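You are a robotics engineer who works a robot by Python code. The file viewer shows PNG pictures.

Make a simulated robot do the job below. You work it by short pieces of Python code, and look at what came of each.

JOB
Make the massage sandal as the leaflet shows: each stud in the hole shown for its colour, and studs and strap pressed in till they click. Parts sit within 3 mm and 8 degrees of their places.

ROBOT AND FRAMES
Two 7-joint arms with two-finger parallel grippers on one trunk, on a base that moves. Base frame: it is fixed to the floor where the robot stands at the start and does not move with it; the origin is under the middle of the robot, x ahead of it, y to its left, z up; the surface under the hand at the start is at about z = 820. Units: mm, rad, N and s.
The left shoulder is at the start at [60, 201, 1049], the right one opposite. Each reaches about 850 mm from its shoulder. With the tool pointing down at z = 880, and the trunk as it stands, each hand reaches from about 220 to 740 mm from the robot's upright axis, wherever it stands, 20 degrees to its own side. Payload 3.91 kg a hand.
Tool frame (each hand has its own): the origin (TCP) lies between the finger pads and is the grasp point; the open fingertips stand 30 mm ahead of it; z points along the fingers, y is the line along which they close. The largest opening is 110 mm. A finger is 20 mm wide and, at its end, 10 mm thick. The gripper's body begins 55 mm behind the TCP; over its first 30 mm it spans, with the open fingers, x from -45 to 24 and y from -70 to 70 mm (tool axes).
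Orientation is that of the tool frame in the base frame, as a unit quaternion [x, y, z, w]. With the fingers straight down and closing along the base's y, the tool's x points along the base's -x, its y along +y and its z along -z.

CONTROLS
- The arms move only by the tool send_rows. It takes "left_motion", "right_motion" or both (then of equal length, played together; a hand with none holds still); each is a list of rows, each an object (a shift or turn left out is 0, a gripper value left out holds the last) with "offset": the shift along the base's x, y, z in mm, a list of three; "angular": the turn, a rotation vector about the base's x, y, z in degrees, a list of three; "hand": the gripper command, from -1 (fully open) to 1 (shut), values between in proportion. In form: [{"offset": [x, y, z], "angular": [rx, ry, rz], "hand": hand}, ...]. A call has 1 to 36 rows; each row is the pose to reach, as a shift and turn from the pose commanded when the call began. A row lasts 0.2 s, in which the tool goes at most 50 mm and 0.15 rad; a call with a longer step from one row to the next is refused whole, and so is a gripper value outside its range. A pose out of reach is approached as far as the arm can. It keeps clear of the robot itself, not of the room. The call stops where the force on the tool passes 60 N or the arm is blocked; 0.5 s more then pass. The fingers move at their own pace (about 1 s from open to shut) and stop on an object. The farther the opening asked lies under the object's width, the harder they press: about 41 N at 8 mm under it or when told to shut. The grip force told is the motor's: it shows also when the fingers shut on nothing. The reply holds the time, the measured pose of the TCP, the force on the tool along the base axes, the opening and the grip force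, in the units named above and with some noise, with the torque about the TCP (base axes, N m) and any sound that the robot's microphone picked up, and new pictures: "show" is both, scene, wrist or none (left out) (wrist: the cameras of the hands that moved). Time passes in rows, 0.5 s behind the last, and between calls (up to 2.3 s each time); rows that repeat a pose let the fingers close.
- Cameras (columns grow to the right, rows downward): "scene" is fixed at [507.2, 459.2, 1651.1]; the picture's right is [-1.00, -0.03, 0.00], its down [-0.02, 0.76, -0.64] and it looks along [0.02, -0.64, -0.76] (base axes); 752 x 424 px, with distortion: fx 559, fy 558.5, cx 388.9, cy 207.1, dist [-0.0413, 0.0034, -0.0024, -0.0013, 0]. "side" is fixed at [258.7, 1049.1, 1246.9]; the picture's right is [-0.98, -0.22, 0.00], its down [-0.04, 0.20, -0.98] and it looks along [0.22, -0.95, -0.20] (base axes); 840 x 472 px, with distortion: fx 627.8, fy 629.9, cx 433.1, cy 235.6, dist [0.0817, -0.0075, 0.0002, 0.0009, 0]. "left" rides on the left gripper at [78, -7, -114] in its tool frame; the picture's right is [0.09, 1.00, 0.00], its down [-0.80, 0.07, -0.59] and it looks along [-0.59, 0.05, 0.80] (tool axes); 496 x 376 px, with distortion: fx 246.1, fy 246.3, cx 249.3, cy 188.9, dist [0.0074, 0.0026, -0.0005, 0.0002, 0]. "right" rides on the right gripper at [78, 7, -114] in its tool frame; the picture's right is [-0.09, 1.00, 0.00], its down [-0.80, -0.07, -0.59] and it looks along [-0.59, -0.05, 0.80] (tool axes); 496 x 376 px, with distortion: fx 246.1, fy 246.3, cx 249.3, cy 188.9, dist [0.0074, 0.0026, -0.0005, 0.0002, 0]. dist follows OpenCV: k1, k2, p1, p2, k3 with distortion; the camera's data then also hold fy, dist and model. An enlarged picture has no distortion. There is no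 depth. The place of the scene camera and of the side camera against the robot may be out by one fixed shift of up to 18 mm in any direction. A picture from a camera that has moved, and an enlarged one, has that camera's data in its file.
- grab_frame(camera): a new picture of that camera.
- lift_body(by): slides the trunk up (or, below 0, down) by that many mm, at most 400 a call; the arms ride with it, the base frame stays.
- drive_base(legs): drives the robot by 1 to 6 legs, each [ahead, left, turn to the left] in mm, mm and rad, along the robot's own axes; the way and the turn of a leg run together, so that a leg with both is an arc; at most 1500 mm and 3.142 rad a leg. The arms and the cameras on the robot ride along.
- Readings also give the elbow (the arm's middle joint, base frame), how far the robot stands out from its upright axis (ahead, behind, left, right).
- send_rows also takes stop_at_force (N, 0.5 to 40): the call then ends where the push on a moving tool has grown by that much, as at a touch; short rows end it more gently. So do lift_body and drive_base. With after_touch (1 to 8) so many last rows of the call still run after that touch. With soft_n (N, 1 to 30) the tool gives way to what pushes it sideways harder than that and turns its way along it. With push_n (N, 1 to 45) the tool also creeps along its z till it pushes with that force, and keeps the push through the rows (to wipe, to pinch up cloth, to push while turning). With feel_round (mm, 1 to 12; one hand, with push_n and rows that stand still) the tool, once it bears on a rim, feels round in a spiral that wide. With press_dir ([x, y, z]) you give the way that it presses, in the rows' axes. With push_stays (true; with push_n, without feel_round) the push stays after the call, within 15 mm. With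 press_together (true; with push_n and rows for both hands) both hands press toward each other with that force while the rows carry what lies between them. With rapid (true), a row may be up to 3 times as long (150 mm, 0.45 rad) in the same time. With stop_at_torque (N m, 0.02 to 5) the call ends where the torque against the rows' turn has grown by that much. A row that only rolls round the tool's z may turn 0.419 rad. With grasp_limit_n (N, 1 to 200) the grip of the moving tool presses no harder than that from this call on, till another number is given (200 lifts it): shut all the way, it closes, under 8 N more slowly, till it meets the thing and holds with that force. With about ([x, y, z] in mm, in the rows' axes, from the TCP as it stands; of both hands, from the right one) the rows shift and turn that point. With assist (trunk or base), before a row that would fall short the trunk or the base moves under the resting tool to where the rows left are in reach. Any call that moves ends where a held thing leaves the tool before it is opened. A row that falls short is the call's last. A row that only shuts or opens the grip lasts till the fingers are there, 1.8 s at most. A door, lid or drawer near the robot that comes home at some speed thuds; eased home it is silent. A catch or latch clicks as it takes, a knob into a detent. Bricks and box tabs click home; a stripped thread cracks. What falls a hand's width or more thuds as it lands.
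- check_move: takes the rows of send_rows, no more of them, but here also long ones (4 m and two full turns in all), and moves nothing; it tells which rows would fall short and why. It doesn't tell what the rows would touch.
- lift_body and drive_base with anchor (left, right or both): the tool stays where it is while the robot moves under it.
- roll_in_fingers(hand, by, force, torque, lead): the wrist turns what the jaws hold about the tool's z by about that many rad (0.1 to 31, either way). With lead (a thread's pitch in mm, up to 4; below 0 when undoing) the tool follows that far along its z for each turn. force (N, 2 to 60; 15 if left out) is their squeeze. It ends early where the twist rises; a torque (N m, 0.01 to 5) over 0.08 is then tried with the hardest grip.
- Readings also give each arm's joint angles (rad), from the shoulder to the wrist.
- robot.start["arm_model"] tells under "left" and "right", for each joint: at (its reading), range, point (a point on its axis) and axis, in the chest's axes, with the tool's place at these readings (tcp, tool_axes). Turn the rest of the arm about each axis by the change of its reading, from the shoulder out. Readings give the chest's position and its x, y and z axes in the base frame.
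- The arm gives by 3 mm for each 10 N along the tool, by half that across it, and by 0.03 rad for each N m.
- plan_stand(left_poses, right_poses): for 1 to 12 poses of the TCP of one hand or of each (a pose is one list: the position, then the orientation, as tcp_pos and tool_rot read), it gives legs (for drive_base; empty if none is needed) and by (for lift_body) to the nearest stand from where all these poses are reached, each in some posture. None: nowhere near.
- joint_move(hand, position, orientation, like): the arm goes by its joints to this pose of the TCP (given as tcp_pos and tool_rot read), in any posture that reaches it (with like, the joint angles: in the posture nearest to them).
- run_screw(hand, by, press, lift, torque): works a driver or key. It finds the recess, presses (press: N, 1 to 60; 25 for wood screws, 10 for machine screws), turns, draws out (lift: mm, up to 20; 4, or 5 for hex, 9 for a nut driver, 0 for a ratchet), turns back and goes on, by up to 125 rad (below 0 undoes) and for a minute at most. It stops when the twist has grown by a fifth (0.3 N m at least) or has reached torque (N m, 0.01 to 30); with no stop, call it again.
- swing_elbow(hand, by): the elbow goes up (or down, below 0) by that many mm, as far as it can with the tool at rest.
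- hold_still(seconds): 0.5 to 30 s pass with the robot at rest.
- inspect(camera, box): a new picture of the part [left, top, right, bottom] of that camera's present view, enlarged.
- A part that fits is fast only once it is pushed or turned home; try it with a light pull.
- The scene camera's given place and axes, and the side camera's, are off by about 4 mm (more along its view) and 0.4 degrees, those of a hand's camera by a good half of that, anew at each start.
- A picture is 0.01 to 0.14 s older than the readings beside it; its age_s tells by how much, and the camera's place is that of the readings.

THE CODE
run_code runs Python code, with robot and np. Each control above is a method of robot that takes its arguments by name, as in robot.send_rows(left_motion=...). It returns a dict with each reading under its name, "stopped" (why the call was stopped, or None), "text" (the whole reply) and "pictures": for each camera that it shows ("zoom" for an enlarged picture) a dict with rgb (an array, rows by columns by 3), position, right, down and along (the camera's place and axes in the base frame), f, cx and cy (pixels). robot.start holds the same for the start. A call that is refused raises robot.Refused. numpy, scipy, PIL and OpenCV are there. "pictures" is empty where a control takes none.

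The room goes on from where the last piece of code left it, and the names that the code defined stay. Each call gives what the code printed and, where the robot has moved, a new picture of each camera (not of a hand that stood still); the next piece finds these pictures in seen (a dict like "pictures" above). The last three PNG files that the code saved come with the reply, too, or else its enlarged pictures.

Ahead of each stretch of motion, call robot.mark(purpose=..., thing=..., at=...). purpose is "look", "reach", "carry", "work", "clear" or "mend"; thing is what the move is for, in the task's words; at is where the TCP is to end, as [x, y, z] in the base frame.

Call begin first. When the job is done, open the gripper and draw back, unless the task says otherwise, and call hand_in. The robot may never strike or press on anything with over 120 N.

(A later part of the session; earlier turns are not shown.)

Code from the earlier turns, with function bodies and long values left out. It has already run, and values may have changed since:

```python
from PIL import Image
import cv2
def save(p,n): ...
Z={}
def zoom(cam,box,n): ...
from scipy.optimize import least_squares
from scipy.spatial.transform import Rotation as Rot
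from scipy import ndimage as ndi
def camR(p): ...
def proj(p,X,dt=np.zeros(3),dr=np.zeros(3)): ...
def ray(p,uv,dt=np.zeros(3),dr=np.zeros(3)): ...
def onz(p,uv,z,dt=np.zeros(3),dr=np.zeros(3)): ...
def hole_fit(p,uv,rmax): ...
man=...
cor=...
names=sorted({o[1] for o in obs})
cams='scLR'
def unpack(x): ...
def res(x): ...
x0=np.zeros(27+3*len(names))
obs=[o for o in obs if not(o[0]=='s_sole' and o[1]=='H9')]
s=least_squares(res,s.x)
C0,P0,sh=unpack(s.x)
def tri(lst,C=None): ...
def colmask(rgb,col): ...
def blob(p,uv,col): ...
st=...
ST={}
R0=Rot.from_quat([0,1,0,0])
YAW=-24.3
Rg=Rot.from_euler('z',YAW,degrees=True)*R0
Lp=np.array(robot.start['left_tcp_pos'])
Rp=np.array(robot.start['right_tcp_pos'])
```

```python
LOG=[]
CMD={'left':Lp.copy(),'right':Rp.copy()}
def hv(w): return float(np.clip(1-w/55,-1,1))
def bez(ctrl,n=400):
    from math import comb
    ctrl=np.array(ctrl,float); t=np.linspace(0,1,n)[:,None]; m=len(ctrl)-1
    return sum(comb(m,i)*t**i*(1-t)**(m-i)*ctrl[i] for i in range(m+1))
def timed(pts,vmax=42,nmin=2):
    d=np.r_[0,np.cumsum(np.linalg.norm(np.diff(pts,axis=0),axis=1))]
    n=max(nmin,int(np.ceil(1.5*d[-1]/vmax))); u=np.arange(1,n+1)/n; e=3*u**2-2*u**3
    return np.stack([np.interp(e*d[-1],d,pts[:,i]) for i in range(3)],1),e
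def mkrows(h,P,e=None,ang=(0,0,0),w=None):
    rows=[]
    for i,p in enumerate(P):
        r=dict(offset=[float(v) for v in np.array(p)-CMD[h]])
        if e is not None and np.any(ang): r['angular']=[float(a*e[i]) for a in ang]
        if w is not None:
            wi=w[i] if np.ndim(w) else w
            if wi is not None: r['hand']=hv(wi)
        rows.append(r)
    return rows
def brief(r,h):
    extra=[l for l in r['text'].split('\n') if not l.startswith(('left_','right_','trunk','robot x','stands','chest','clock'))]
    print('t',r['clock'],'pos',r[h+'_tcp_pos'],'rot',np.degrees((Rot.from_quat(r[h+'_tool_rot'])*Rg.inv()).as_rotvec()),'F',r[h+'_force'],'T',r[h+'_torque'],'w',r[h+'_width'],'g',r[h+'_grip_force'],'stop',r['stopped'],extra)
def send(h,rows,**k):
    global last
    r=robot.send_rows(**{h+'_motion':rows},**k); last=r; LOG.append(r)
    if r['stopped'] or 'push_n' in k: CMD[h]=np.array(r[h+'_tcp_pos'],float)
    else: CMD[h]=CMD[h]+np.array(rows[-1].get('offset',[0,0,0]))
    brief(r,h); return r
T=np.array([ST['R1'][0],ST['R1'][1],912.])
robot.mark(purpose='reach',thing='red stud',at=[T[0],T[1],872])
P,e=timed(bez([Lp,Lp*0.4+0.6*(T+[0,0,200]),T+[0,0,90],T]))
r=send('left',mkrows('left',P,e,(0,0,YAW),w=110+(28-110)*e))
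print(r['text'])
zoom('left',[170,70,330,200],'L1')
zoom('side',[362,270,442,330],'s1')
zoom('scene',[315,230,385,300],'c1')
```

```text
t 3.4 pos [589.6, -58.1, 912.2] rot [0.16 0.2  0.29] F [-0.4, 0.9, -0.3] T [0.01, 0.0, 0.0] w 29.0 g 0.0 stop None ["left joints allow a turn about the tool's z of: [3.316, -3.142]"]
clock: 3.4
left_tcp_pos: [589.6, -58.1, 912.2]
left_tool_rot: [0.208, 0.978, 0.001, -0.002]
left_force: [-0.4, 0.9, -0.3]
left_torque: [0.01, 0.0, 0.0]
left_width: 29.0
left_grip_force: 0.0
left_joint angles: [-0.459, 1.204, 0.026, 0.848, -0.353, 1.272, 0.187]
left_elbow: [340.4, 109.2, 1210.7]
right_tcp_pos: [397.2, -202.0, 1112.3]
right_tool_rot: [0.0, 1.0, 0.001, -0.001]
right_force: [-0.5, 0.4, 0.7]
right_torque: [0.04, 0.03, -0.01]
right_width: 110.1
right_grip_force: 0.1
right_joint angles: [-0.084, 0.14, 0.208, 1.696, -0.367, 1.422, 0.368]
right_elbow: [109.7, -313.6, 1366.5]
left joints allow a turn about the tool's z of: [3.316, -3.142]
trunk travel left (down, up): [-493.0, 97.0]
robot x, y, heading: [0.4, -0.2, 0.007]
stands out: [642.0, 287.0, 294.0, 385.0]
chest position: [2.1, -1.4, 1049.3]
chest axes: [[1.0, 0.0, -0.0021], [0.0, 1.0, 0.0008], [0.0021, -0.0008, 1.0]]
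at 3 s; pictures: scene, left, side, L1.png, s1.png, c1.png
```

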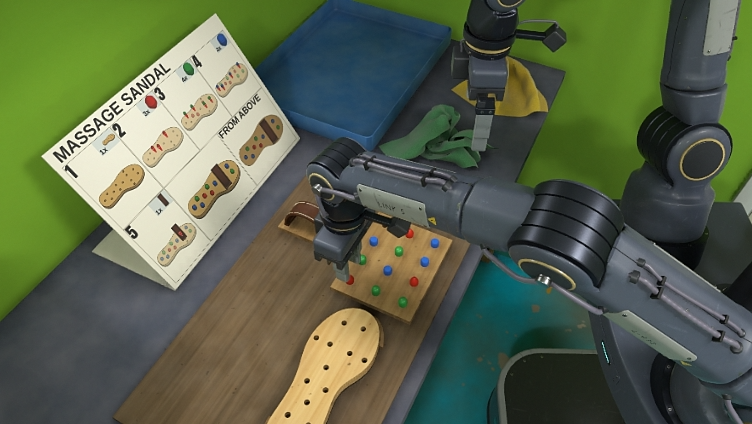

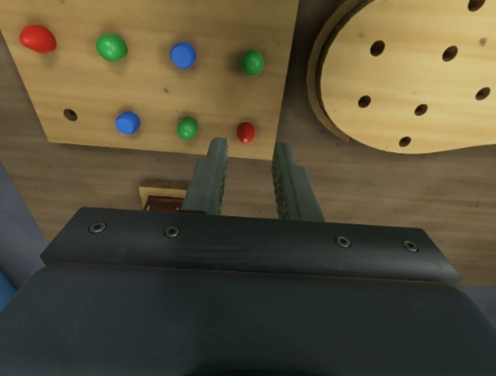

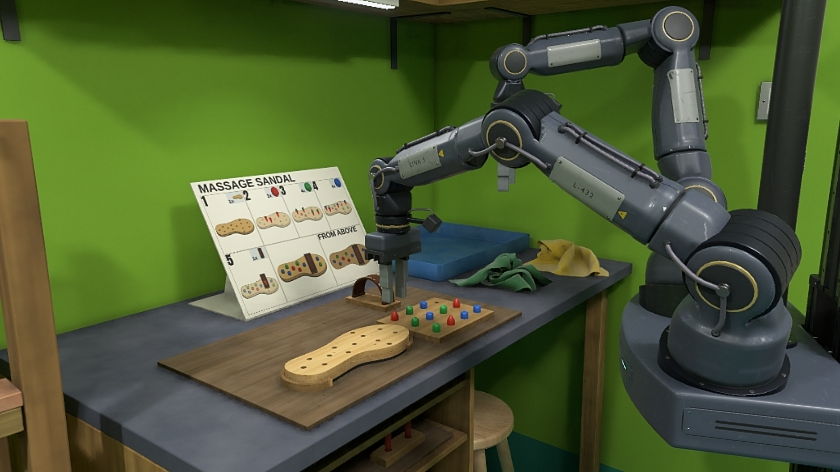

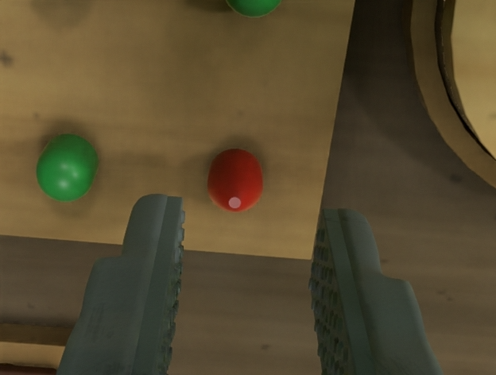

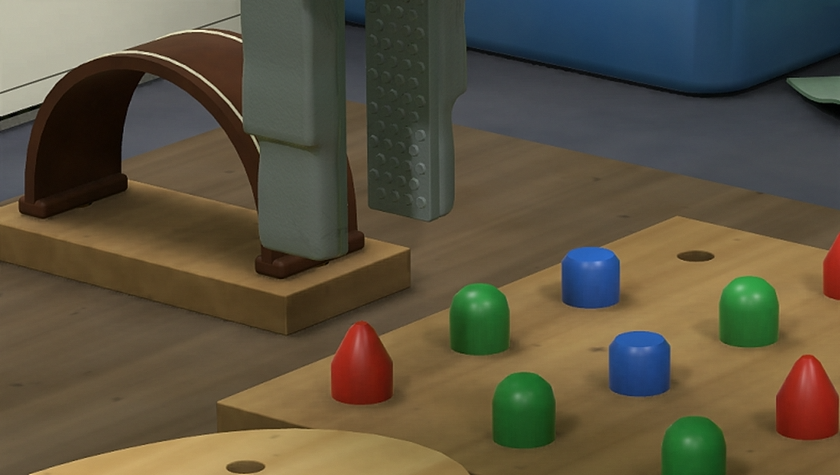

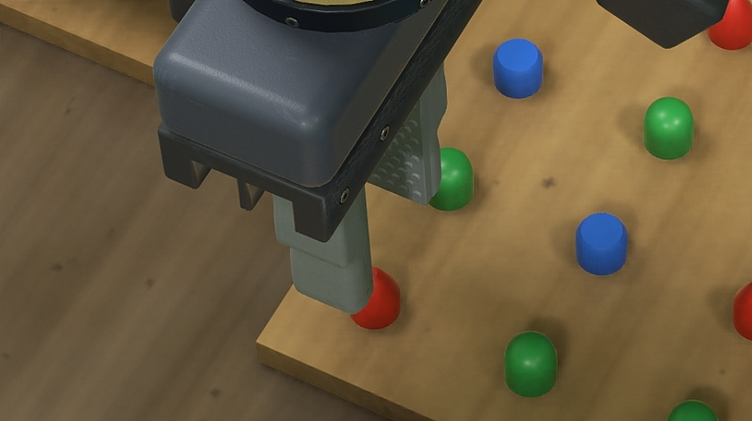

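```python
zoom('left',[345,20,496,155],'L1_sole'); zoom('left',[10,15,210,160],'L1_tray')
def tool(r,h='left'): return np.array(r[h+'_tcp_pos'],float),Rot.from_quat(r[h+'_tool_rot']).as_matrix()
def draw_f(n,r,h='left',C=None,sc=1,w=None):
    C=C or C0
    p=Z[n]; im=cv2.resize(p['rgb'],None,fx=sc,fy=sc,interpolation=cv2.INTER_CUBIC); t,R=tool(r,h); w=w or r[h+'_width']
    cc=C[n[0]] if n[0] in 'sc' else (np.zeros(3),np.zeros(3))
    for sg in (1,-1):
        q=[[-10,sg*w/2],[10,sg*w/2],[10,sg*(w/2+10)],[-10,sg*(w/2+10)]]
        for i in range(4):
            for a,b in [(q[i]+[30],q[(i+1)%4]+[30]),(q[i]+[30],q[i]+[5])]:
                u=(proj(p,t+np.array([a,b])@R.T,*cc)+0.5)*sc-0.5
                cv2.line(im,tuple((u[0]*16).astype(int)),tuple((u[1]*16).astype(int)),(255,255,0),1,cv2.LINE_AA,4)
    return im
Image.fromarray(draw_f('s1',last)).save('o1.png');Image.fromarray(draw_f('c1',last)).save('o2.png');Image.fromarray(draw_f('L1',last,sc=2)).save('o3.png')
for n in ['L1','L1_sole','L1_tray']: print(n,Z[n]['position'],Z[n]['along'])
print(seen['left']['position'],seen['left']['along'])
for k in ['H10','H11','H8','H9','S1','H7']:
    c,ax=hole_fit(Z['L1_sole'],proj(Z['L1_sole'],P0[k]),32); print(k,c,ax,onz(Z['L1_sole'],c,852.4)-P0[k])
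c,ax=hole_fit(Z['L1_tray'],proj(Z['L1_tray'],P0['E']),30); print(c,ax,onz(Z['L1_tray'],c,839.5)-P0['E'])
print(onz(Z['L1'],(235,202.5),858.5))
print(robot.inspect(camera='left',box=[0,0,100,100]).keys())
```

```text
L1 [ 517.   -33.7 1029.5] [ 0.56 -0.19 -0.81]
L1_sole [ 517.   -33.7 1029.5] [ 0.56 -0.19 -0.81]
L1_tray [ 517.   -33.7 1029.5] [ 0.56 -0.19 -0.81]
[ 517.   -33.7 1029.5] [ 0.56 -0.19 -0.81]
H10 [121.68 224.99] (30.502241134643555, 40.189517974853516) [ 1.53 -0.11 -0.04]
H11 [157.14  77.35] (35.656227111816406, 49.157508850097656) [ 1.05 -0.    0.03]
H8 [278.4  248.33] (27.363527297973633, 41.86627960205078) [ 1.89  0.29 -0.1 ]
H9 [356.27  94.11] (32.3828010559082, 51.68818283081055) [1.41 0.48 0.06]
S1 [233.9 336.5] (24.85106086730957, 37.482425689697266) [ 2.24  0.18 -0.14]
H7 [446.82 205.36] (27.115550994873047, 47.30012512207031) [ 1.98  0.83 -0.03]
[147.66 255.01] (24.834535598754883, 38.624637603759766) [ 0.33 -3.07 -0.03]
[592.19 -62.2  858.5 ]
dict_keys(['stopped', 'text', '3.78 times; it has an f, cx and cy of its own', 'pictures'])
at 3 s; pictures: o1.png, o2.png, o3.png
```

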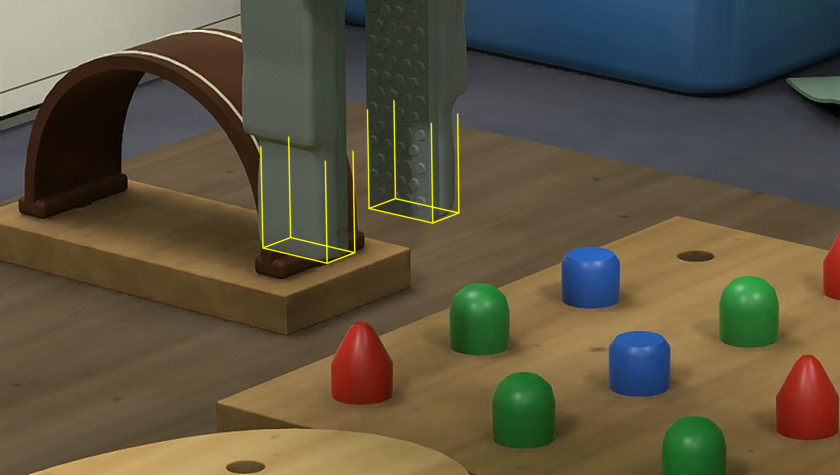

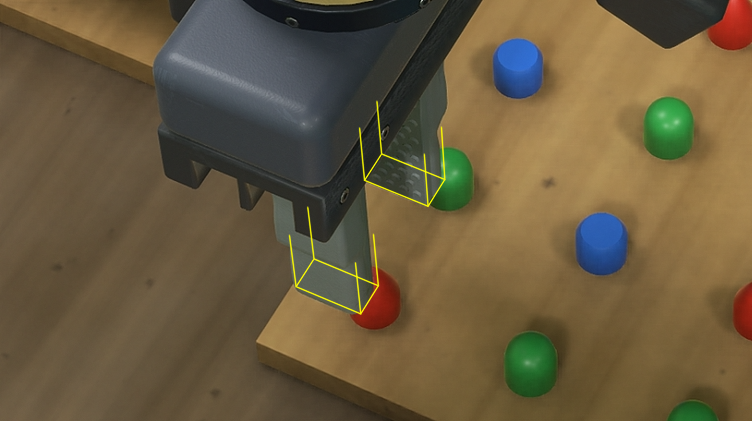

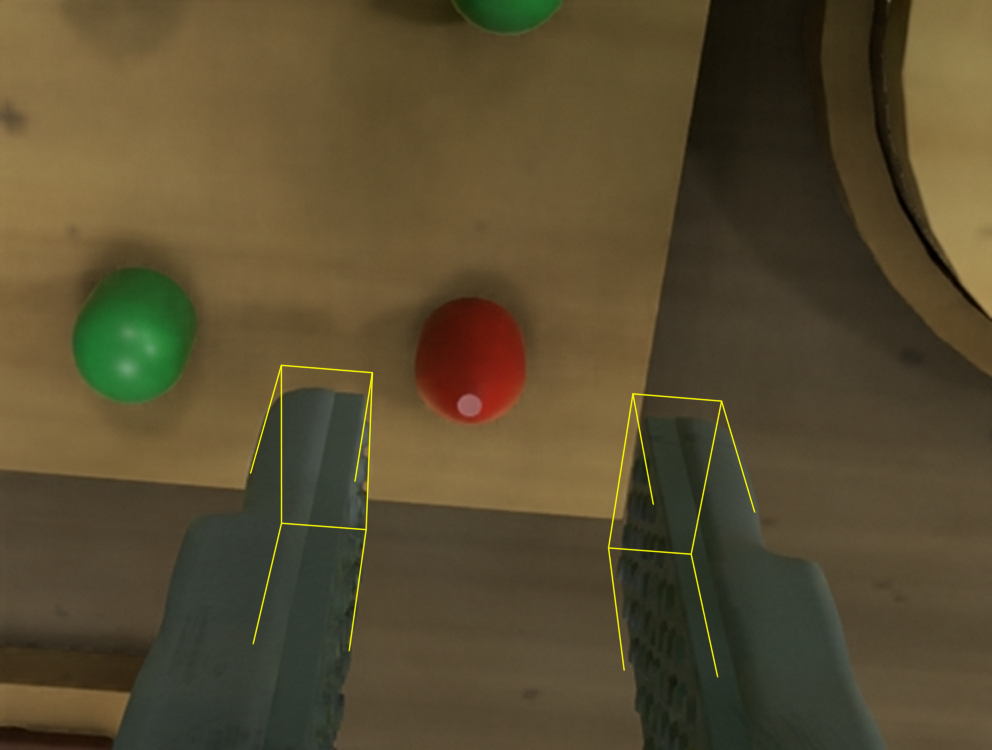

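```python
r1=LOG[0]
TR={n:R0.as_matrix() for n in Z if n[0] in 'LR'}
for n in ['L1','L1_sole','L1_tray']: TR[n]=tool(r1)[1]
grp={n:(n[0]+'0') for n in TR}; grp.update({n:'L1' for n in ['L1','L1_sole','L1_tray']})
obs=[o for o in obs if not o[0].startswith('L1')]
for k in ['H10','H11','H8','H9','S1','H7']:
    c,ax=hole_fit(Z['L1_sole'],proj(Z['L1_sole'],P0[k]+[1.5,0,0]),36); obs.append(('L1_sole',k,c,0.5))
c,ax=hole_fit(Z['L1_tray'],(147.7,255),30); obs.append(('L1_tray','E',c,0.5))
t,R=tool(r1); tip=t+R@[0,0,30]
fobs=[('s1',tip,proj(Z['s1'],tip,*C0['s'])+[-4,-0.7],1.5),('c1',tip,proj(Z['c1'],tip,*C0['c'])+[-3.5,-0.7],1.5),('L1',tip,proj(Z['L1'],tip)+[1.5,9],2.5)]
def corr(n,C):
    if n[0] in 'sc': return C[n[0]]
    return TR[n]@C[n[0]][0],TR[n]@C[n[0]][1]
G=['L0','R0','L1']
def res2(x):
    C,P,sh=unpack(x); r=[]; gx=x[27+3*len(names):].reshape(-1,6)
    def cc(n,own=False):
        a,b=corr(n,C)
        if n in grp and not own: g=gx[G.index(grp[n])]; a=a+g[:3]; b=b+g[3:]/1000
        return a,b
    for n,k,uv,s in obs: r+=list((proj(Z[n],P[k],*cc(n))-uv)/s)
    for n,X,uv,s in fobs: r+=list((proj(Z[n],X,*cc(n,True))-uv)/s)
    for c in 'sc': r+=list((C[c][0]-sh)/4)+list(C[c][1]/0.005)
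    for c in 'LR': r+=list(C[c][0]/1.8)+list(C[c][1]/0.003)
    r+=list(sh/10)+list((gx/[.3,.3,.3,.7,.7,.7]).ravel())
    zs=np.array([P[k][2] for k in names if k[0] in 'HS']); r+=list((zs-zs.mean())/0.05)
    zs=np.array([P[k][2] for k in names if k[0] in 'CE']); r+=list((zs-zs.mean())/0.1)
    return np.array(r)
s2=least_squares(res2,np.r_[s.x,np.zeros(18)]); C1,P1,sh=unpack(s2.x); print(s2.cost)
for c in cams: print(c,C1[c][0],np.degrees(C1[c][1]))
for k in names: print(k,P1[k],P1[k]-P0[k])
ZT=P1['E'][2]; ZS=P1['H7'][2]
def stud_pts(col,r,hc,H):
    th=np.linspace(0,2*np.pi,48,endpoint=False)
    if col=='R': prof=[(r,0),(r,hc),(r*0.42,hc+(H-hc)*0.86),(1.5,H)]
    if col=='B': prof=[(r,0),(r,hc),(r-1.5,H)]
    if col=='G': prof=[(r,0)]+[(r*np.cos(a),hc+(H-hc)*np.sin(a)) for a in np.linspace(0,np.pi/2,8)]
    return np.array([[a*np.cos(t),a*np.sin(t),z] for a,z in prof for t in th])
DIRS=np.stack([np.cos(np.linspace(0,2*np.pi,24,endpoint=False)),np.sin(np.linspace(0,2*np.pi,24,endpoint=False))])
def support(p,uv,col):
    m,xs,ys=blob(p,uv,col); return (np.stack([xs,ys],1)@DIRS).max(0)+0.3
ST1={}
for k,(a,b) in st.items():
    S=[('s_studs',support(Z['s_studs'],a,k[0])),('c_studs',support(Z['c_studs'],b,k[0]))]
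    def f(x):
        pts=stud_pts(k[0],*x[2:])+[x[0],x[1],ZT]
        return np.concatenate([(proj(Z[n],pts,*corr(n,C1))@DIRS).max(0)-sp for n,sp in S])
    o=least_squares(f,[*ST[k][:2],7.4,9,{'R':19,'G':16,'B':12}[k[0]]]); ST1[k]=np.r_[o.x[:2],ZT]
    print(k,o.x,round(np.sqrt(np.mean(o.fun**2)),2),Rot.from_euler('z',-YAW,degrees=True).apply(ST1[k]-P1['E'])[:2])
print(onz(Z['L1'],(235,202.5),ZT+18,*corr('L1',C1)))
```

```text
16.12859763256933
s [  7.86 -10.85   0.42] [ 0.23  0.08 -0.02]
c [ 4.39 -7.57 -1.58] [ 0.12  0.3  -0.11]
L [1.19 0.1  2.88] [ 0.02 -0.05 -0.  ]
R [-1.15  0.07  2.13] [-0.05 -0.09  0.03]
C1 [ 546.35 -216.    839.71] [-0.86  0.68 -0.15]
C2 [ 410.72 -154.28  839.69] [-0.21  0.77  0.44]
C3 [486.61  12.98 839.7 ] [-0.49 -0.42  0.38]
C4 [622.28 -47.99 839.68] [-1.24 -0.05  0.31]
E [ 534.52 -183.74  839.69] [-0.87  0.67  0.16]
H1 [655.92 206.57 852.68] [-1.18 -1.59  0.37]
H10 [591.79  25.61 852.69] [-1.01 -0.5   0.26]
H11 [561.05  35.14 852.68] [-0.85 -0.55  0.31]
H2 [660.29 175.06 852.69] [-1.22 -1.41  0.31]
H3 [629.4  189.02 852.69] [-1.06 -1.49  0.37]
H4 [635.2  155.79 852.69] [-1.11 -1.3   0.33]
H5 [639.18 123.38 852.69] [-1.15 -1.12  0.27]
H6 [610.11 136.52 852.68] [-1.01 -1.18  0.34]
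H7 [612.85 101.37 852.7 ] [-1.03 -1.    0.27]
H8 [610.82  62.94 852.7 ] [-1.05 -0.79  0.2 ]
H9 [579.02  77.32 852.67] [-0.89 -0.86  0.33]
S1 [633.1   52.88 852.71] [-1.16 -0.72  0.17]
S2 [555.9   87.79 852.68] [-0.78 -0.88  0.36]
R1 [589.88 -60.87   7.21   8.01  18.29] 0.29 [ -0.11 134.77]
G1 [ 571.42 -101.88    7.18   10.12   16.22] 0.27 [-0.06 89.8 ]
B1 [ 553.01 -142.87    7.22   10.64   12.5 ] 0.33 [ 0.03 44.86]
G2 [544.44 -40.55   7.26   9.44  16.08] 0.31 [-49.88 134.58]
B2 [526.06 -81.57   7.35   9.96  12.33] 0.25 [-49.76  89.64]
G3 [ 507.53 -122.2     7.2     9.79   16.09] 0.3 [-49.93  44.98]
R2 [ 489.08 -163.01    7.2     8.36   18.31] 0.36 [-49.95   0.2 ]
G4 [499.02 -19.88   7.23   9.66  16.11] 0.34 [-99.78 134.74]
R3 [480.56 -60.68   7.27   7.66  18.18] 0.44 [-99.82  89.95]
B3 [ 462.12 -101.75    7.3    10.33   12.44] 0.33 [-99.73  44.94]
B4 [ 443.63 -142.56    7.28   10.59   12.68] 0.36 [-99.79   0.13]
[590.39 -61.39 857.69]
at 3 s; pictures: none, as the robot has not moved
```

```python
def sync(h='left'): CMD[h]=np.array(last[h+'_tcp_pos'],float)
sync()
T=ST1['R1']+[0,0,31.8]
P,e=timed(bez([CMD['left'],T+[0,0,25],T+[0,0,15],T]),vmax=18)
r=send('left',mkrows('left',P,e,(-0.16,-0.2,-0.29)))
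zoom('left',[200,90,300,180],'L2')
zoom('side',[367,292,427,332],'s2')
```

```text
t 5.4 pos [589.6, -61.4, 872.5] rot [-0.3  -0.29 -0.19] F [-0.4, -0.5, 0.5] T [0.0, 0.02, -0.04] w 29.0 g 0.1 stop None ["left joints allow a turn about the tool's z of: [3.316, -3.142]"]
at 5 s; pictures: scene, left, side, L2.png, s2.png
```

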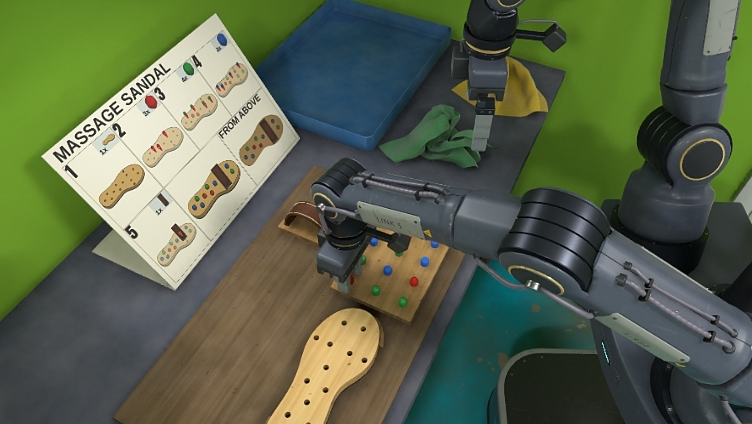

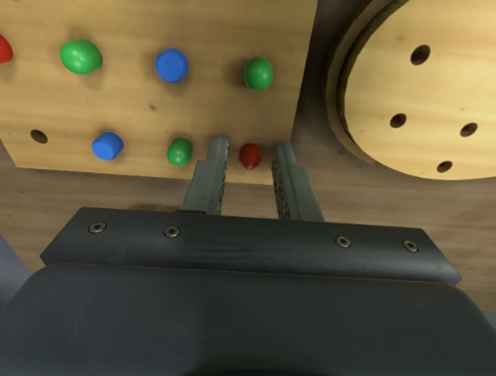

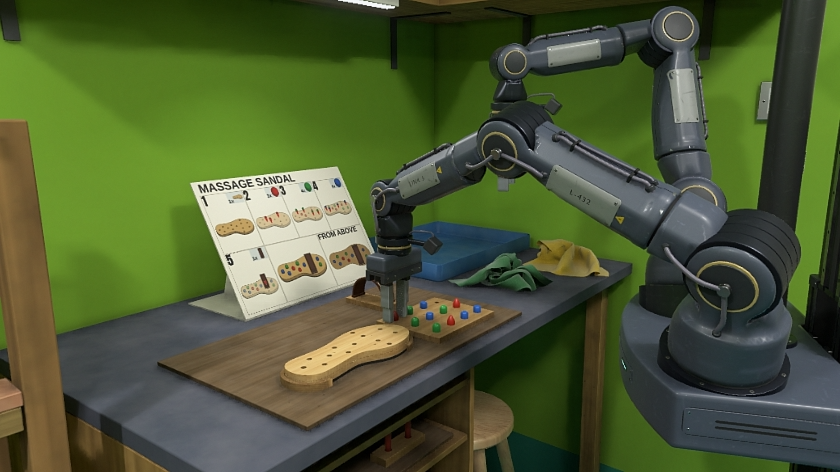

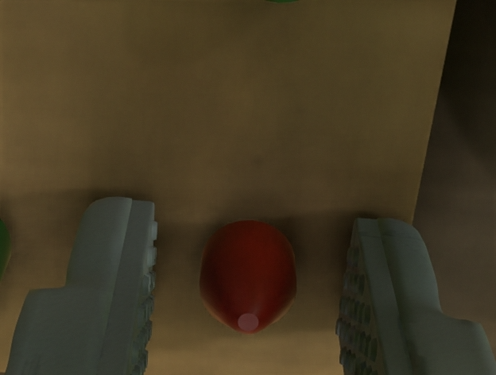

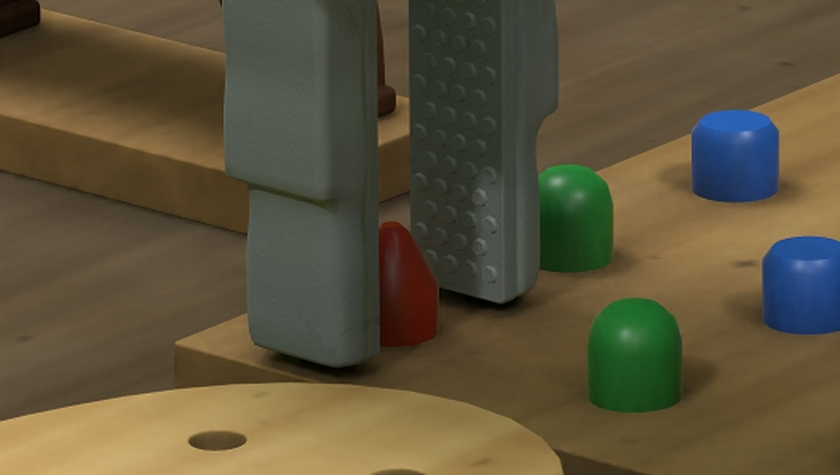

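```python
sync()
T=CMD['left']+[0.2,0.2,-1.0]
r=send('left',mkrows('left',[T]*5,w=0)); rg=r
zoom('left',[215,125,285,185],'L3')
sync(); A=CMD['left'].copy(); T=P1['H4']+[0,0,31.8+17]
robot.mark(purpose='carry',thing='red stud',at=list(P1['H4']+[0,0,32]))
P,e=timed(bez([A+[0,0,12],A+[0,0,60],A+[0,0,70],T+[0,0,40],T+[0,0,25],T]))
r=send('left',mkrows('left',[A+[0,0,3],A+[0,0,8]]+list(P)))
zoom('left',[205,90,295,180],'L4')
def zat(cam,X,hw,n):
    p=robot.start['pictures'][cam]; u=proj(p,X,*C1[{'side':'s','scene':'c'}[cam]]); H,W=p['rgb'].shape[:2]; hh=hw*H/W
    cx=np.clip(u[0],hw,W-hw); cy=np.clip(u[1],hh,H-hh)
    return zoom(cam,[int(cx-hw),int(cy-hh),int(cx+hw),int(cy+hh)],n)
zat('side',P1['H4']+[0,0,12],36,'s4')
```

```text
t 6.5 pos [589.9, -60.2, 871.4] rot [-0.16 -0.2  -0.19] F [-0.9, 0.3, 2.1] T [0.0, -0.02, 0.01] w 13.8 g 40.9 stop None ["left joints allow a turn about the tool's z of: [3.316, -3.142]"]
t 9.5 pos [635.7, 156.6, 900.1] rot [-0.16 -0.2  -0.19] F [-0.6, 0.2, 0.0] T [0.0, -0.02, -0.01] w 13.8 g 41.0 stop None ["left joints allow a turn about the tool's z of: [2.967, -3.491]"]
at 10 s; pictures: scene, left, side, L3.png, L4.png, s4.png
```

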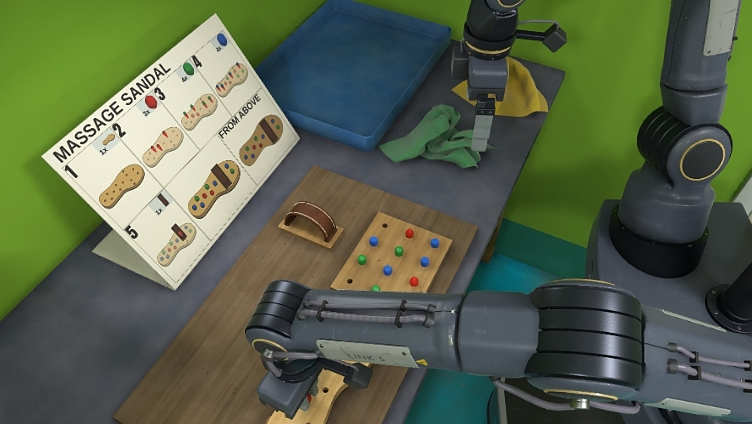

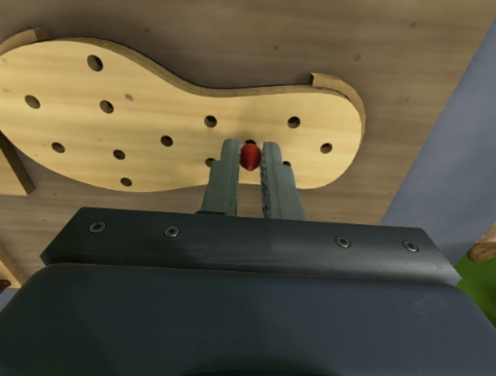

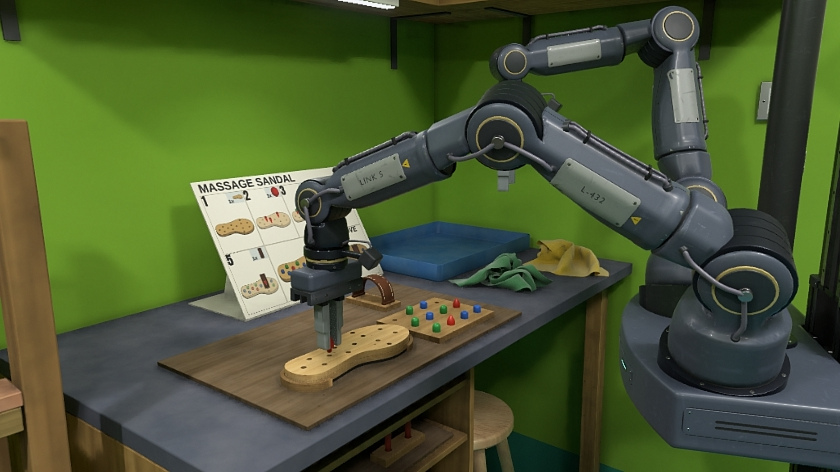

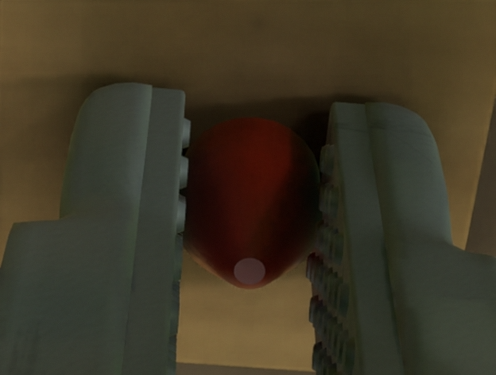

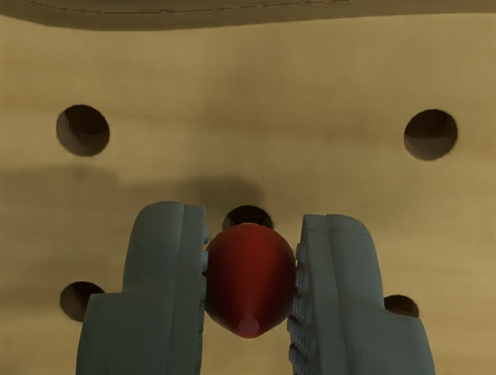

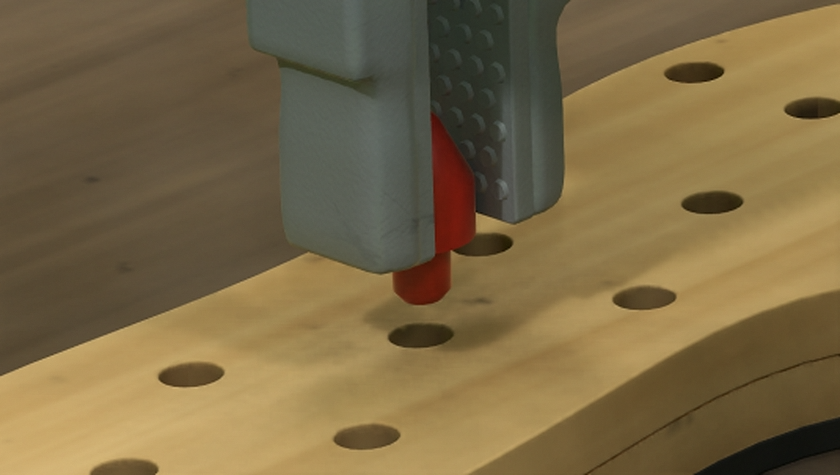

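```python
def hc(r,h='left'):
    R=tool(r,h)[1]; c=C1[h[0].upper()]; return R@c[0],R@c[1]
def see_holes(r,keys,h='left',P=None,verbose=False):
    P=P or P1; cc=hc(r,h); full=robot.grab_frame(camera=h)['pictures'][h]; out={}
    for k in keys:
        u=proj(full,P[k],*cc)
        if not(12<u[0]<484 and 12<u[1]<198): continue
        if 200<u[0]<303 and u[1]>130: continue
        cx=np.clip(u[0],42,454); cy=np.clip(u[1],32,344)
        p=robot.inspect(camera=h,box=[int(cx-41),int(cy-31),int(cx+41),int(cy+31)])['pictures']['zoom']
        th=np.linspace(0,6.283,40); ring=proj(p,P[k]+4.35*np.stack([np.cos(th),np.sin(th),0*th],1),*cc); uv=proj(p,P[k],*cc)
        e=cv2.fitEllipse(ring.astype(np.float32))
        try: c,ax=hole_fit(p,uv,e[1][1]/2*1.45)
        except Exception as ex: continue
        ok=np.all(np.abs(np.array(ax)/np.array(e[1])-1)<0.1)
        d=onz(p,c+uv-np.array(e[0]),P[k][2],*cc)-P[k]
        if verbose: print(k,d,np.array(ax)/np.array(e[1]),ok)
        if ok: out[k]=d
    return out
HK=[k for k in names if k[0] in 'HS']
see_holes(last,HK,verbose=True)
t,R=tool(last)
X=onz(Z['L4'],(248.5,325.5),t[2]-31.7+18,*hc(last)); print('tip',X,X-t,X-P1['H4'])
X=onz(Z['L2'],(248,321.5),ZT+18,*hc(LOG[1])); print('tip in tray',X,X-ST1['R1'])
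X=onz(Z['L3'],(249.5,271),ZT+18,*hc(LOG[2])); print('tip in tray',X,X-ST1['R1'],X-tool(LOG[2])[0])
```

```text
H1 [0.15 0.71 0.  ] [0.99 1.  ] True
H10 [0.72 1.75 0.  ] [1. 1.] True
H11 [0.96 1.86 0.  ] [0.98 0.99] True
H3 [0.4 0.9 0. ] [0.99 1.  ] True
H6 [0.61 1.23 0.  ] [0.99 0.99] True
H7 [0.65 1.41 0.  ] [1.01 1.  ] True
H8 [0.67 1.59 0.  ] [1.01 1.  ] True
H9 [0.87 1.62 0.  ] [0.99 0.99] True
S1 [0.57 1.61 0.  ] [1.02 1.02] True
S2 [1.02 1.56 0.  ] [1.02 1.01] True
tip [634.02 157.59 886.4 ] [ -1.68   0.99 -13.7 ] [-1.18  1.8  33.71]
tip in tray [588.67 -60.93 857.69] [-1.22 -0.06 18.  ]
tip in tray [589.84 -60.47 857.69] [-0.04  0.41 18.  ] [ -0.06  -0.27 -13.71]
at 10 s; pictures: 068_zoom.png, 069_zoom.png, 070_zoom.png
```

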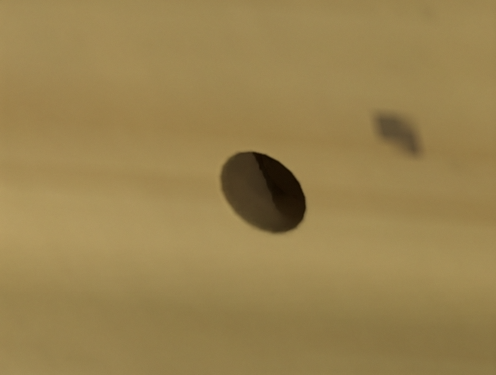

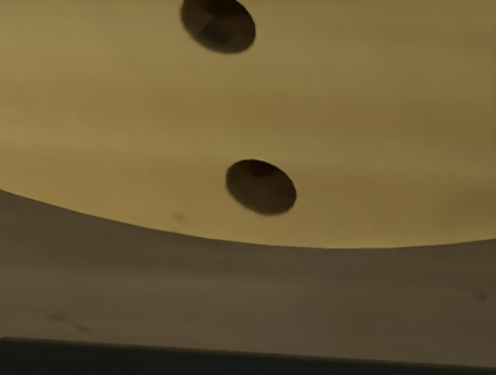

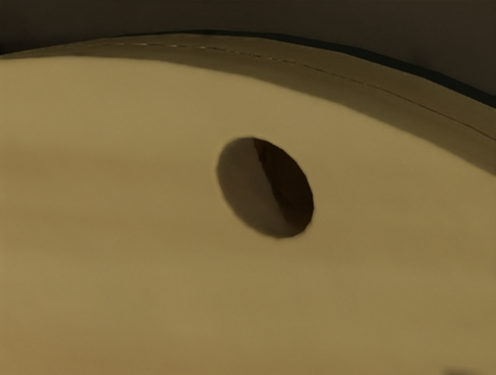

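```python
for n,r in [('L1',LOG[0]),('L2',LOG[1]),('L3',LOG[2]),('L4',LOG[3])]:
    t,R=tool(r); print(n,R.T@(Z[n]['position']-t),camR(Z[n]).T@(t-Z[n]['position']),(R.T@camR(Z[n])).ravel()*100,Z[n]['f'],Z[n]['cx'],Z[n]['cy'])
print(Z['L4']['position'],seen['left']['position'],robot.grab_frame(camera='left')['pictures']['left']['position'])
print(robot.grab_frame(camera='left')['text'])
p=robot.start['pictures']['left']; t,R=tool(robot.start); print(R.T@(p['position']-t),camR(p).T@(t-p['position']))
for n,uv in [('L2',(248,321.5)),('L3',(249.5,271)),('L4',(248.5,325.5))]: print((np.array(uv)-[Z[n]['cx'],Z[n]['cy']])/Z[n]['f']*150)
```

```text
L1 [  76.75   -7.12 -116.98] [  0.33  -7.78 139.87] [  8.73 -80.01 -59.35  99.62   6.98   5.25  -0.06 -59.58  80.32] 712.8 245.8 343.0
L2 [  76.91   -7.33 -114.7 ] [  0.41  -5.88 138.16] [  9.02 -80.16 -59.1   99.59   7.28   5.32   0.04 -59.34  80.49] 1029.0 245.0 412.4
L3 [  76.39   -7.67 -114.92] [  0.95  -6.64 138.05] [  8.91 -80.06 -59.25  99.6    7.23   5.22   0.1  -59.48  80.39] 1542.1 243.7 399.6
L4 [  77.58   -7.   -114.03] [  0.27  -5.15 138.  ] [  8.76 -80.1  -59.22  99.62   7.09   5.15   0.07 -59.45  80.41] 1029.0 244.9 412.4
[ 561.8  182.7 1013.8] [ 561.8  182.7 1013.8] [ 561.8  182.7 1013.8]
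taken
[  77.51   -5.54 -113.6 ] [ -1.13  -4.93 137.54]
[  0.44 -13.25]
[  0.56 -12.51]
[  0.52 -12.67]
at 10 s; pictures: none, as the robot has not moved
```

```python
MP={'left':np.array([78,-7,-114.]),'right':np.array([78,7,-114.])}
MR={'left':Rot.from_matrix([tool(r)[1].T@camR(Z[n]) for n,r in [('L1',LOG[0]),('L2',LOG[1]),('L3',LOG[2]),('L4',LOG[3]),('L_sole',robot.start)]]).mean().as_matrix(),
    'right':tool(robot.start,'right')[1].T@camR(Z['R_sole'])}
def fixcam(p,r,h='left'):
    t,R=tool(r,h); q=dict(p); M=R@MR[h]; q.update(position=t+R@MP[h],right=M[:,0],down=M[:,1],along=M[:,2]); return q
PW=dict(P1); PW.update({'T'+k:v for k,v in ST1.items()})
VIEWS=[]
def locate(r,keys,h='left',verbose=False):
    full=fixcam(robot.grab_frame(camera=h)['pictures'][h],r,h); O=[]
    for k in keys:
        u=proj(full,PW[k]); hw=r[h+'_width']*0.85+38
        if not(12<u[0]<484 and 12<u[1]<198): continue
        if abs(u[0]-251)<hw and u[1]>131: continue
        cx=np.clip(u[0],42,454); cy=np.clip(u[1],32,344)
        p=fixcam(robot.inspect(camera=h,box=[int(cx-41),int(cy-31),int(cx+41),int(cy+31)])['pictures']['zoom'],r,h)
        rad=4.35 if k[0] in 'HS' else 4.75
        th=np.linspace(0,6.283,40); ring=proj(p,PW[k]+rad*np.stack([np.cos(th),np.sin(th),0*th],1)); uv=proj(p,PW[k])
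        e=cv2.fitEllipse(ring.astype(np.float32))
        try: c,ax=hole_fit(p,uv,e[1][1]/2*1.45)
        except Exception as ex: continue
        ok=np.all(np.abs(np.array(ax)/np.array(e[1])-1)<0.08); c=c+uv-np.array(e[0])
        if verbose: print(k,onz(p,c,PW[k][2])-PW[k],np.array(ax)/np.array(e[1]),ok)
        if ok: O.append(({a:b for a,b in p.items() if a!='rgb'},k,c))
    t=tool(r,h)[0]
    if not O: print('no holes'); return t
    def f(x):
        dr=x[3:]/1000; dt=x[:3]+np.cross(dr,full['position']-t)
        return np.concatenate([(proj(p,PW[k],dt,dr)-c)/1.5 for p,k,c in O]+[x[:3]/[1.5,1.5,0.7],x[3:]/1.5])
    o=least_squares(f,np.zeros(6),loss='soft_l1'); VIEWS.append((h,r,O))
    print('locate',[k for _,k,_ in O],'d',o.x,'cost',round(o.cost,1)); return t+o.x[:3]
tt=locate(last,HK,verbose=True); print(tt,tt-P1['H4'])
t,R=tool(last); q=fixcam(Z['L4'],last); print(R.T@(onz(q,(248.5,325.5),t[2]-13.7)-t))
Image.fromarray(draw_f('s4',last,C=C1)).save('o1.png')
print(proj(Z['s4'],P1['H4'],*C1['s']),proj(Z['s4'],P1['H4']+[0,0,8],*C1['s']),hole_fit(Z['s4'],(421,335),42))
```

```text
H1 [2.43 0.98 0.  ] [1.   1.01] True
H10 [ 1.86 -1.08  0.  ] [1.   1.01] True
H11 [ 1.57 -0.84  0.  ] [0.98 1.  ] True
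H3 [2.15 0.81 0.  ] [1.   1.01] True
H6 [2.06 0.23 0.  ] [1. 1.] True
H7 [ 2.1  -0.19  0.  ] [1.01 1.01] True
H8 [ 2.12 -0.62  0.  ] [1.01 1.01] True
H9 [ 1.78 -0.39  0.  ] [0.99 1.  ] True
S1 [ 2.36 -0.75  0.  ] [1.02 1.03] True
S2 [ 1.54 -0.28  0.  ] [1.02 1.02] True
locate ['H1', 'H10', 'H11', 'H3', 'H6', 'H7', 'H8', 'H9', 'S1', 'S2'] d [-1.52 -0.73 -1.62  0.7   0.13 -0.28] cost 2.7
[634.18 155.87 898.48] [-1.02  0.07 45.8 ]
[-0.35  0.41 13.7 ]
[420.31 335.27] [418.32 280.  ] (array([425.91, 335.05]), (24.00103187561035, 86.7757339477539))
at 10 s; pictures: o1.png
```

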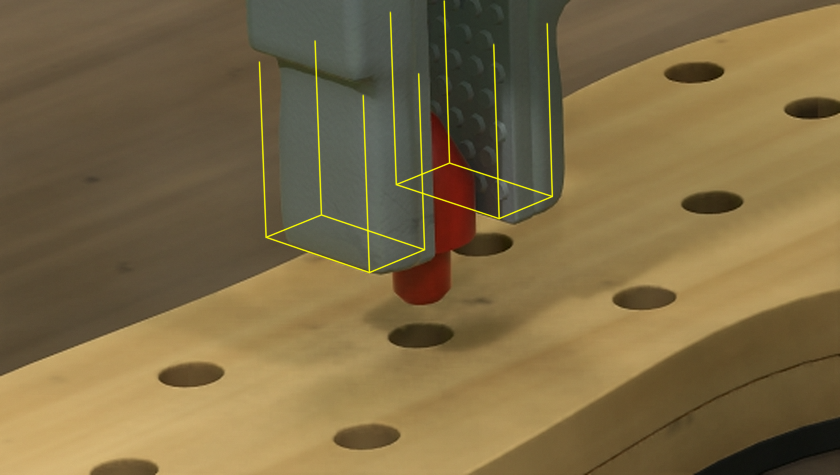

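```python
CMD['left']=tt.copy(); A=tt+[0.5,-0.3,0]
robot.mark(purpose='work',thing='red stud',at=list(P1['H4']+[0,0,31.7]))
r=send('left',mkrows('left',[A-[0,0,d] for d in (2,4,6,8,10,12,13.5,15,16,17)]),stop_at_force=8)
tt=locate(last,['H1','H3','H6','H7','H8','H9','S2']); print(tt-P1['H4'])
zoom('left',[205,90,295,180],'L5'); zat('side',P1['H4']+[0,0,12],36,'s5')
```

```text
t 11.7 pos [635.2, 154.7, 885.5] rot [-0.18 -0.31 -0.05] F [-0.7, 1.5, 4.0] T [0.01, 0.02, 0.02] w 13.8 g 41.3 stop None ["left joints allow a turn about the tool's z of: [2.967, -3.665]"]
locate ['H1', 'H3', 'H6', 'H7', 'H8', 'H9', 'S2'] d [-0.28  0.21 -0.74  0.76 -0.09 -1.89] cost 1.8
[-0.28 -0.88 32.07]
at 12 s; pictures: scene, left, side, L5.png, s5.png
```

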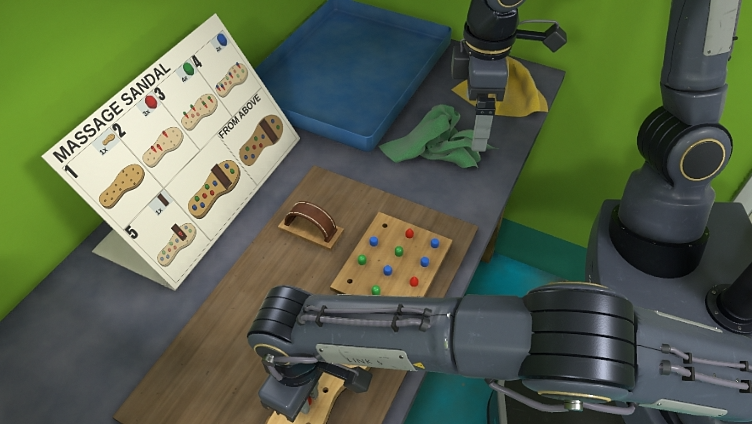

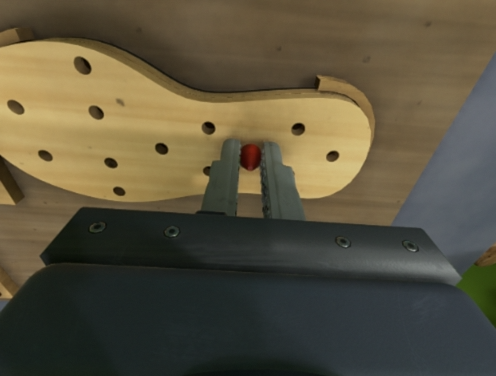

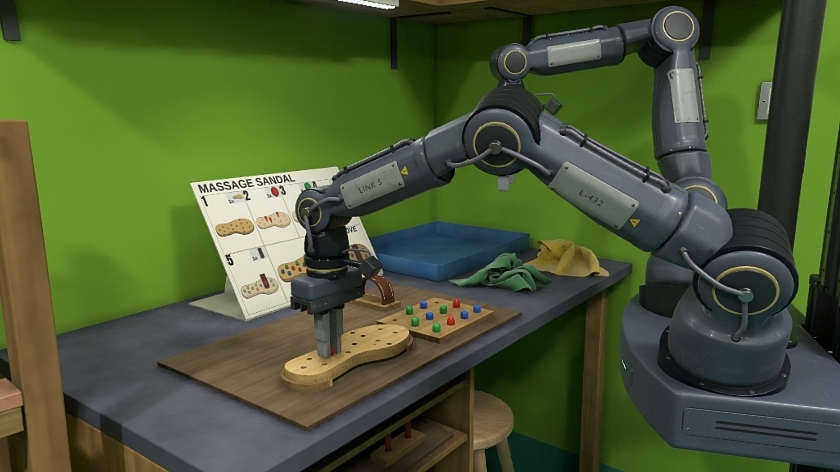

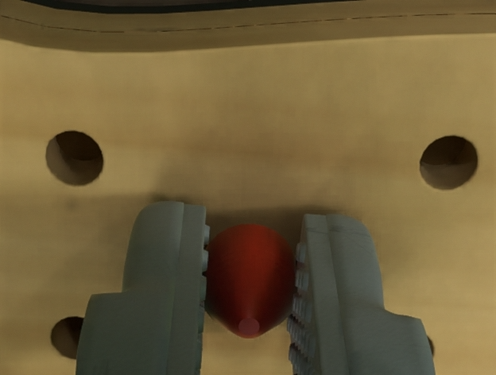

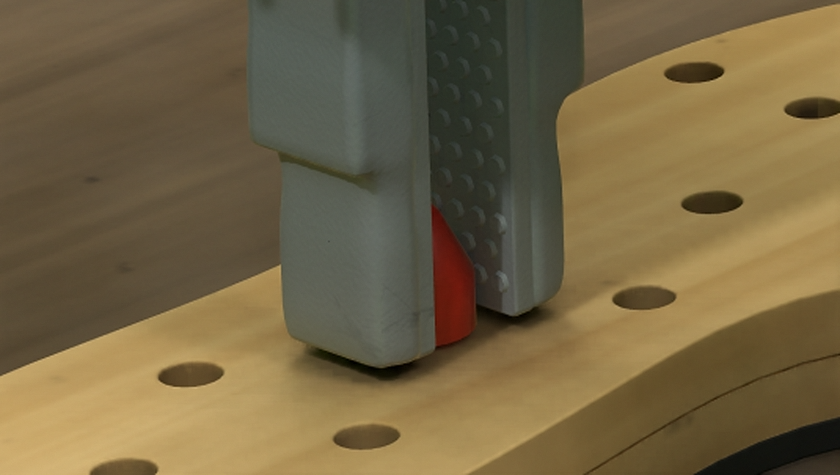

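```python
A=CMD['left'].copy()
r=send('left',mkrows('left',[A-[0,0,d] for d in (1.5,3,4.5,6)]))
print(r['text'])
tt=locate(last,['H1','H3','H6','H7','H8','H9','S2']); print(tt-P1['H4'],CMD['left']-P1['H4'])
zoom('left',[205,90,295,180],'L5'); zat('side',P1['H4']+[0,0,12],36,'s5')
```

```text
t 12.8 pos [635.9, 156.7, 884.7] rot [-0.18 -0.31 -0.07] F [-3.3, 1.1, 14.1] T [0.07, 0.08, 0.0] w 13.8 g 41.4 stop None ["left joints allow a turn about the tool's z of: [2.967, -3.665]", 'heard: snap']
clock: 12.8
left_tcp_pos: [635.9, 156.7, 884.7]
left_tool_rot: [0.211, 0.977, -0.001, 0.003]
left_force: [-3.3, 1.1, 14.1]
left_torque: [0.07, 0.08, 0.0]
left_width: 13.8
left_grip_force: 41.4
left_joint angles: [-0.101, 1.072, -0.01, 0.96, -0.368, 1.164, -0.175]
left_elbow: [354.0, 231.7, 1213.5]
right_tcp_pos: [396.7, -201.4, 1112.4]
right_tool_rot: [0.0, 1.0, 0.0, -0.001]
right_force: [-0.1, 0.8, -0.2]
right_torque: [0.03, 0.03, 0.02]
right_width: 110.1
right_grip_force: 0.0
right_joint angles: [-0.084, 0.143, 0.208, 1.696, -0.368, 1.422, 0.368]
right_elbow: [107.3, -311.3, 1364.1]
left joints allow a turn about the tool's z of: [2.967, -3.665]
trunk travel left (down, up): [-493.0, 97.0]
robot x, y, heading: [0.4, -0.2, 0.007]
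stands out: [683.0, 287.0, 294.0, 384.0]
chest position: [0.4, -0.2, 1048.9]
chest axes: [[1.0, 0.0001, -0.001], [-0.0001, 1.0, 0.0003], [0.001, -0.0003, 1.0]]
heard: snap
locate ['H1', 'H3', 'H6', 'H7', 'H8', 'H9', 'S2'] d [-1.07 -1.22 -0.84  0.45  0.08 -0.04] cost 1.7
[-0.38 -0.32 31.17] [-0.52 -0.23 22.8 ]
at 13 s; pictures: scene, side, L5.png, s5.png
```

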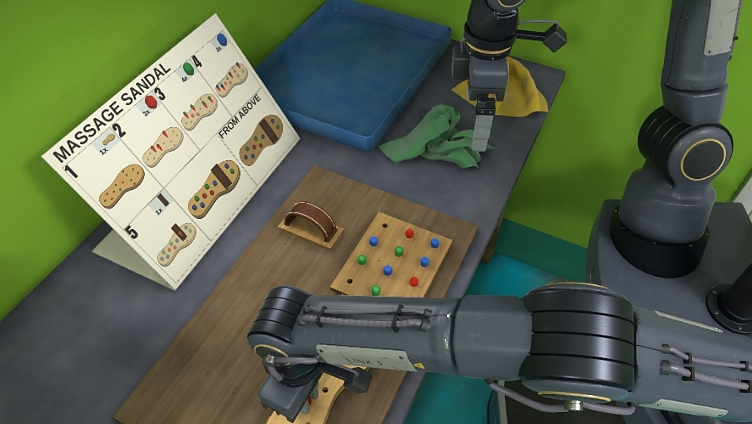

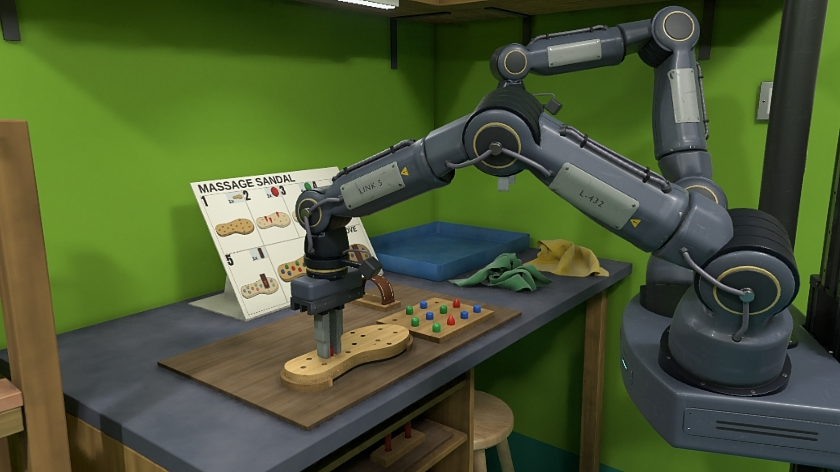

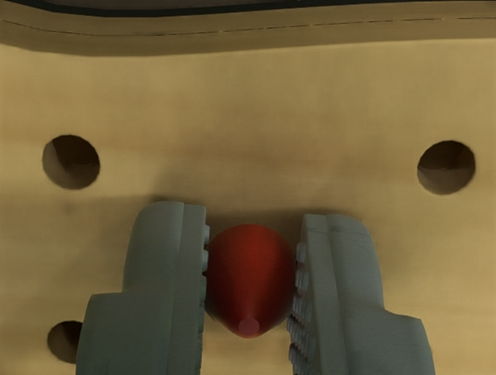

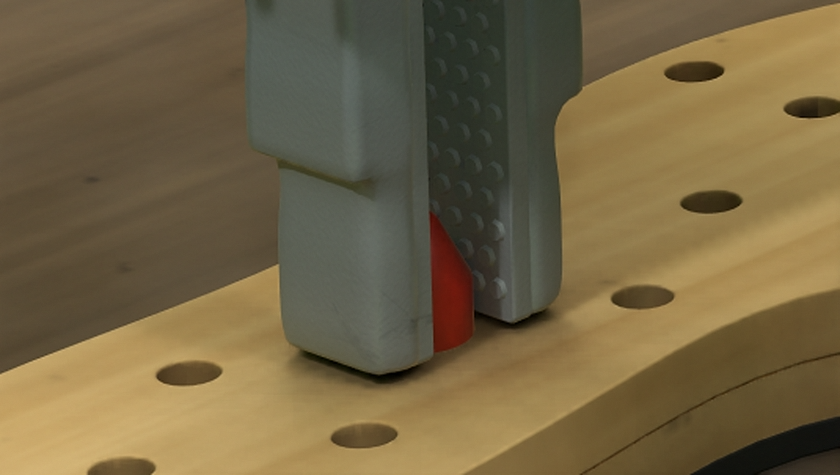

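```python
A=CMD['left'].copy()
r=send('left',mkrows('left',[A+[0,0,d] for d in (5,9,10.5)]))
tt=locate(last,['H1','H3','H6','H7','H8','H9','S2']); print(tt-P1['H4'],CMD['left']-P1['H4'])
zoom('left',[205,90,295,180],'L5'); zat('side',P1['H4']+[0,0,12],36,'s5')
```

```text
t 13.8 pos [636.3, 156.1, 888.5] rot [ 0.04 -0.36 -0.19] F [0.0, -0.6, -2.6] T [0.15, -0.1, 0.02] w 13.8 g 41.1 stop None ["left joints allow a turn about the tool's z of: [2.967, -3.665]"]
locate ['H1', 'H3', 'H6', 'H7', 'H8', 'H9', 'S2'] d [-1.86 -0.72 -3.76 -4.34  0.76  5.14] cost 15.7
[-0.77 -0.42 32.06] [-0.52 -0.23 33.3 ]
at 14 s; pictures: scene, left, side, L5.png, s5.png
```

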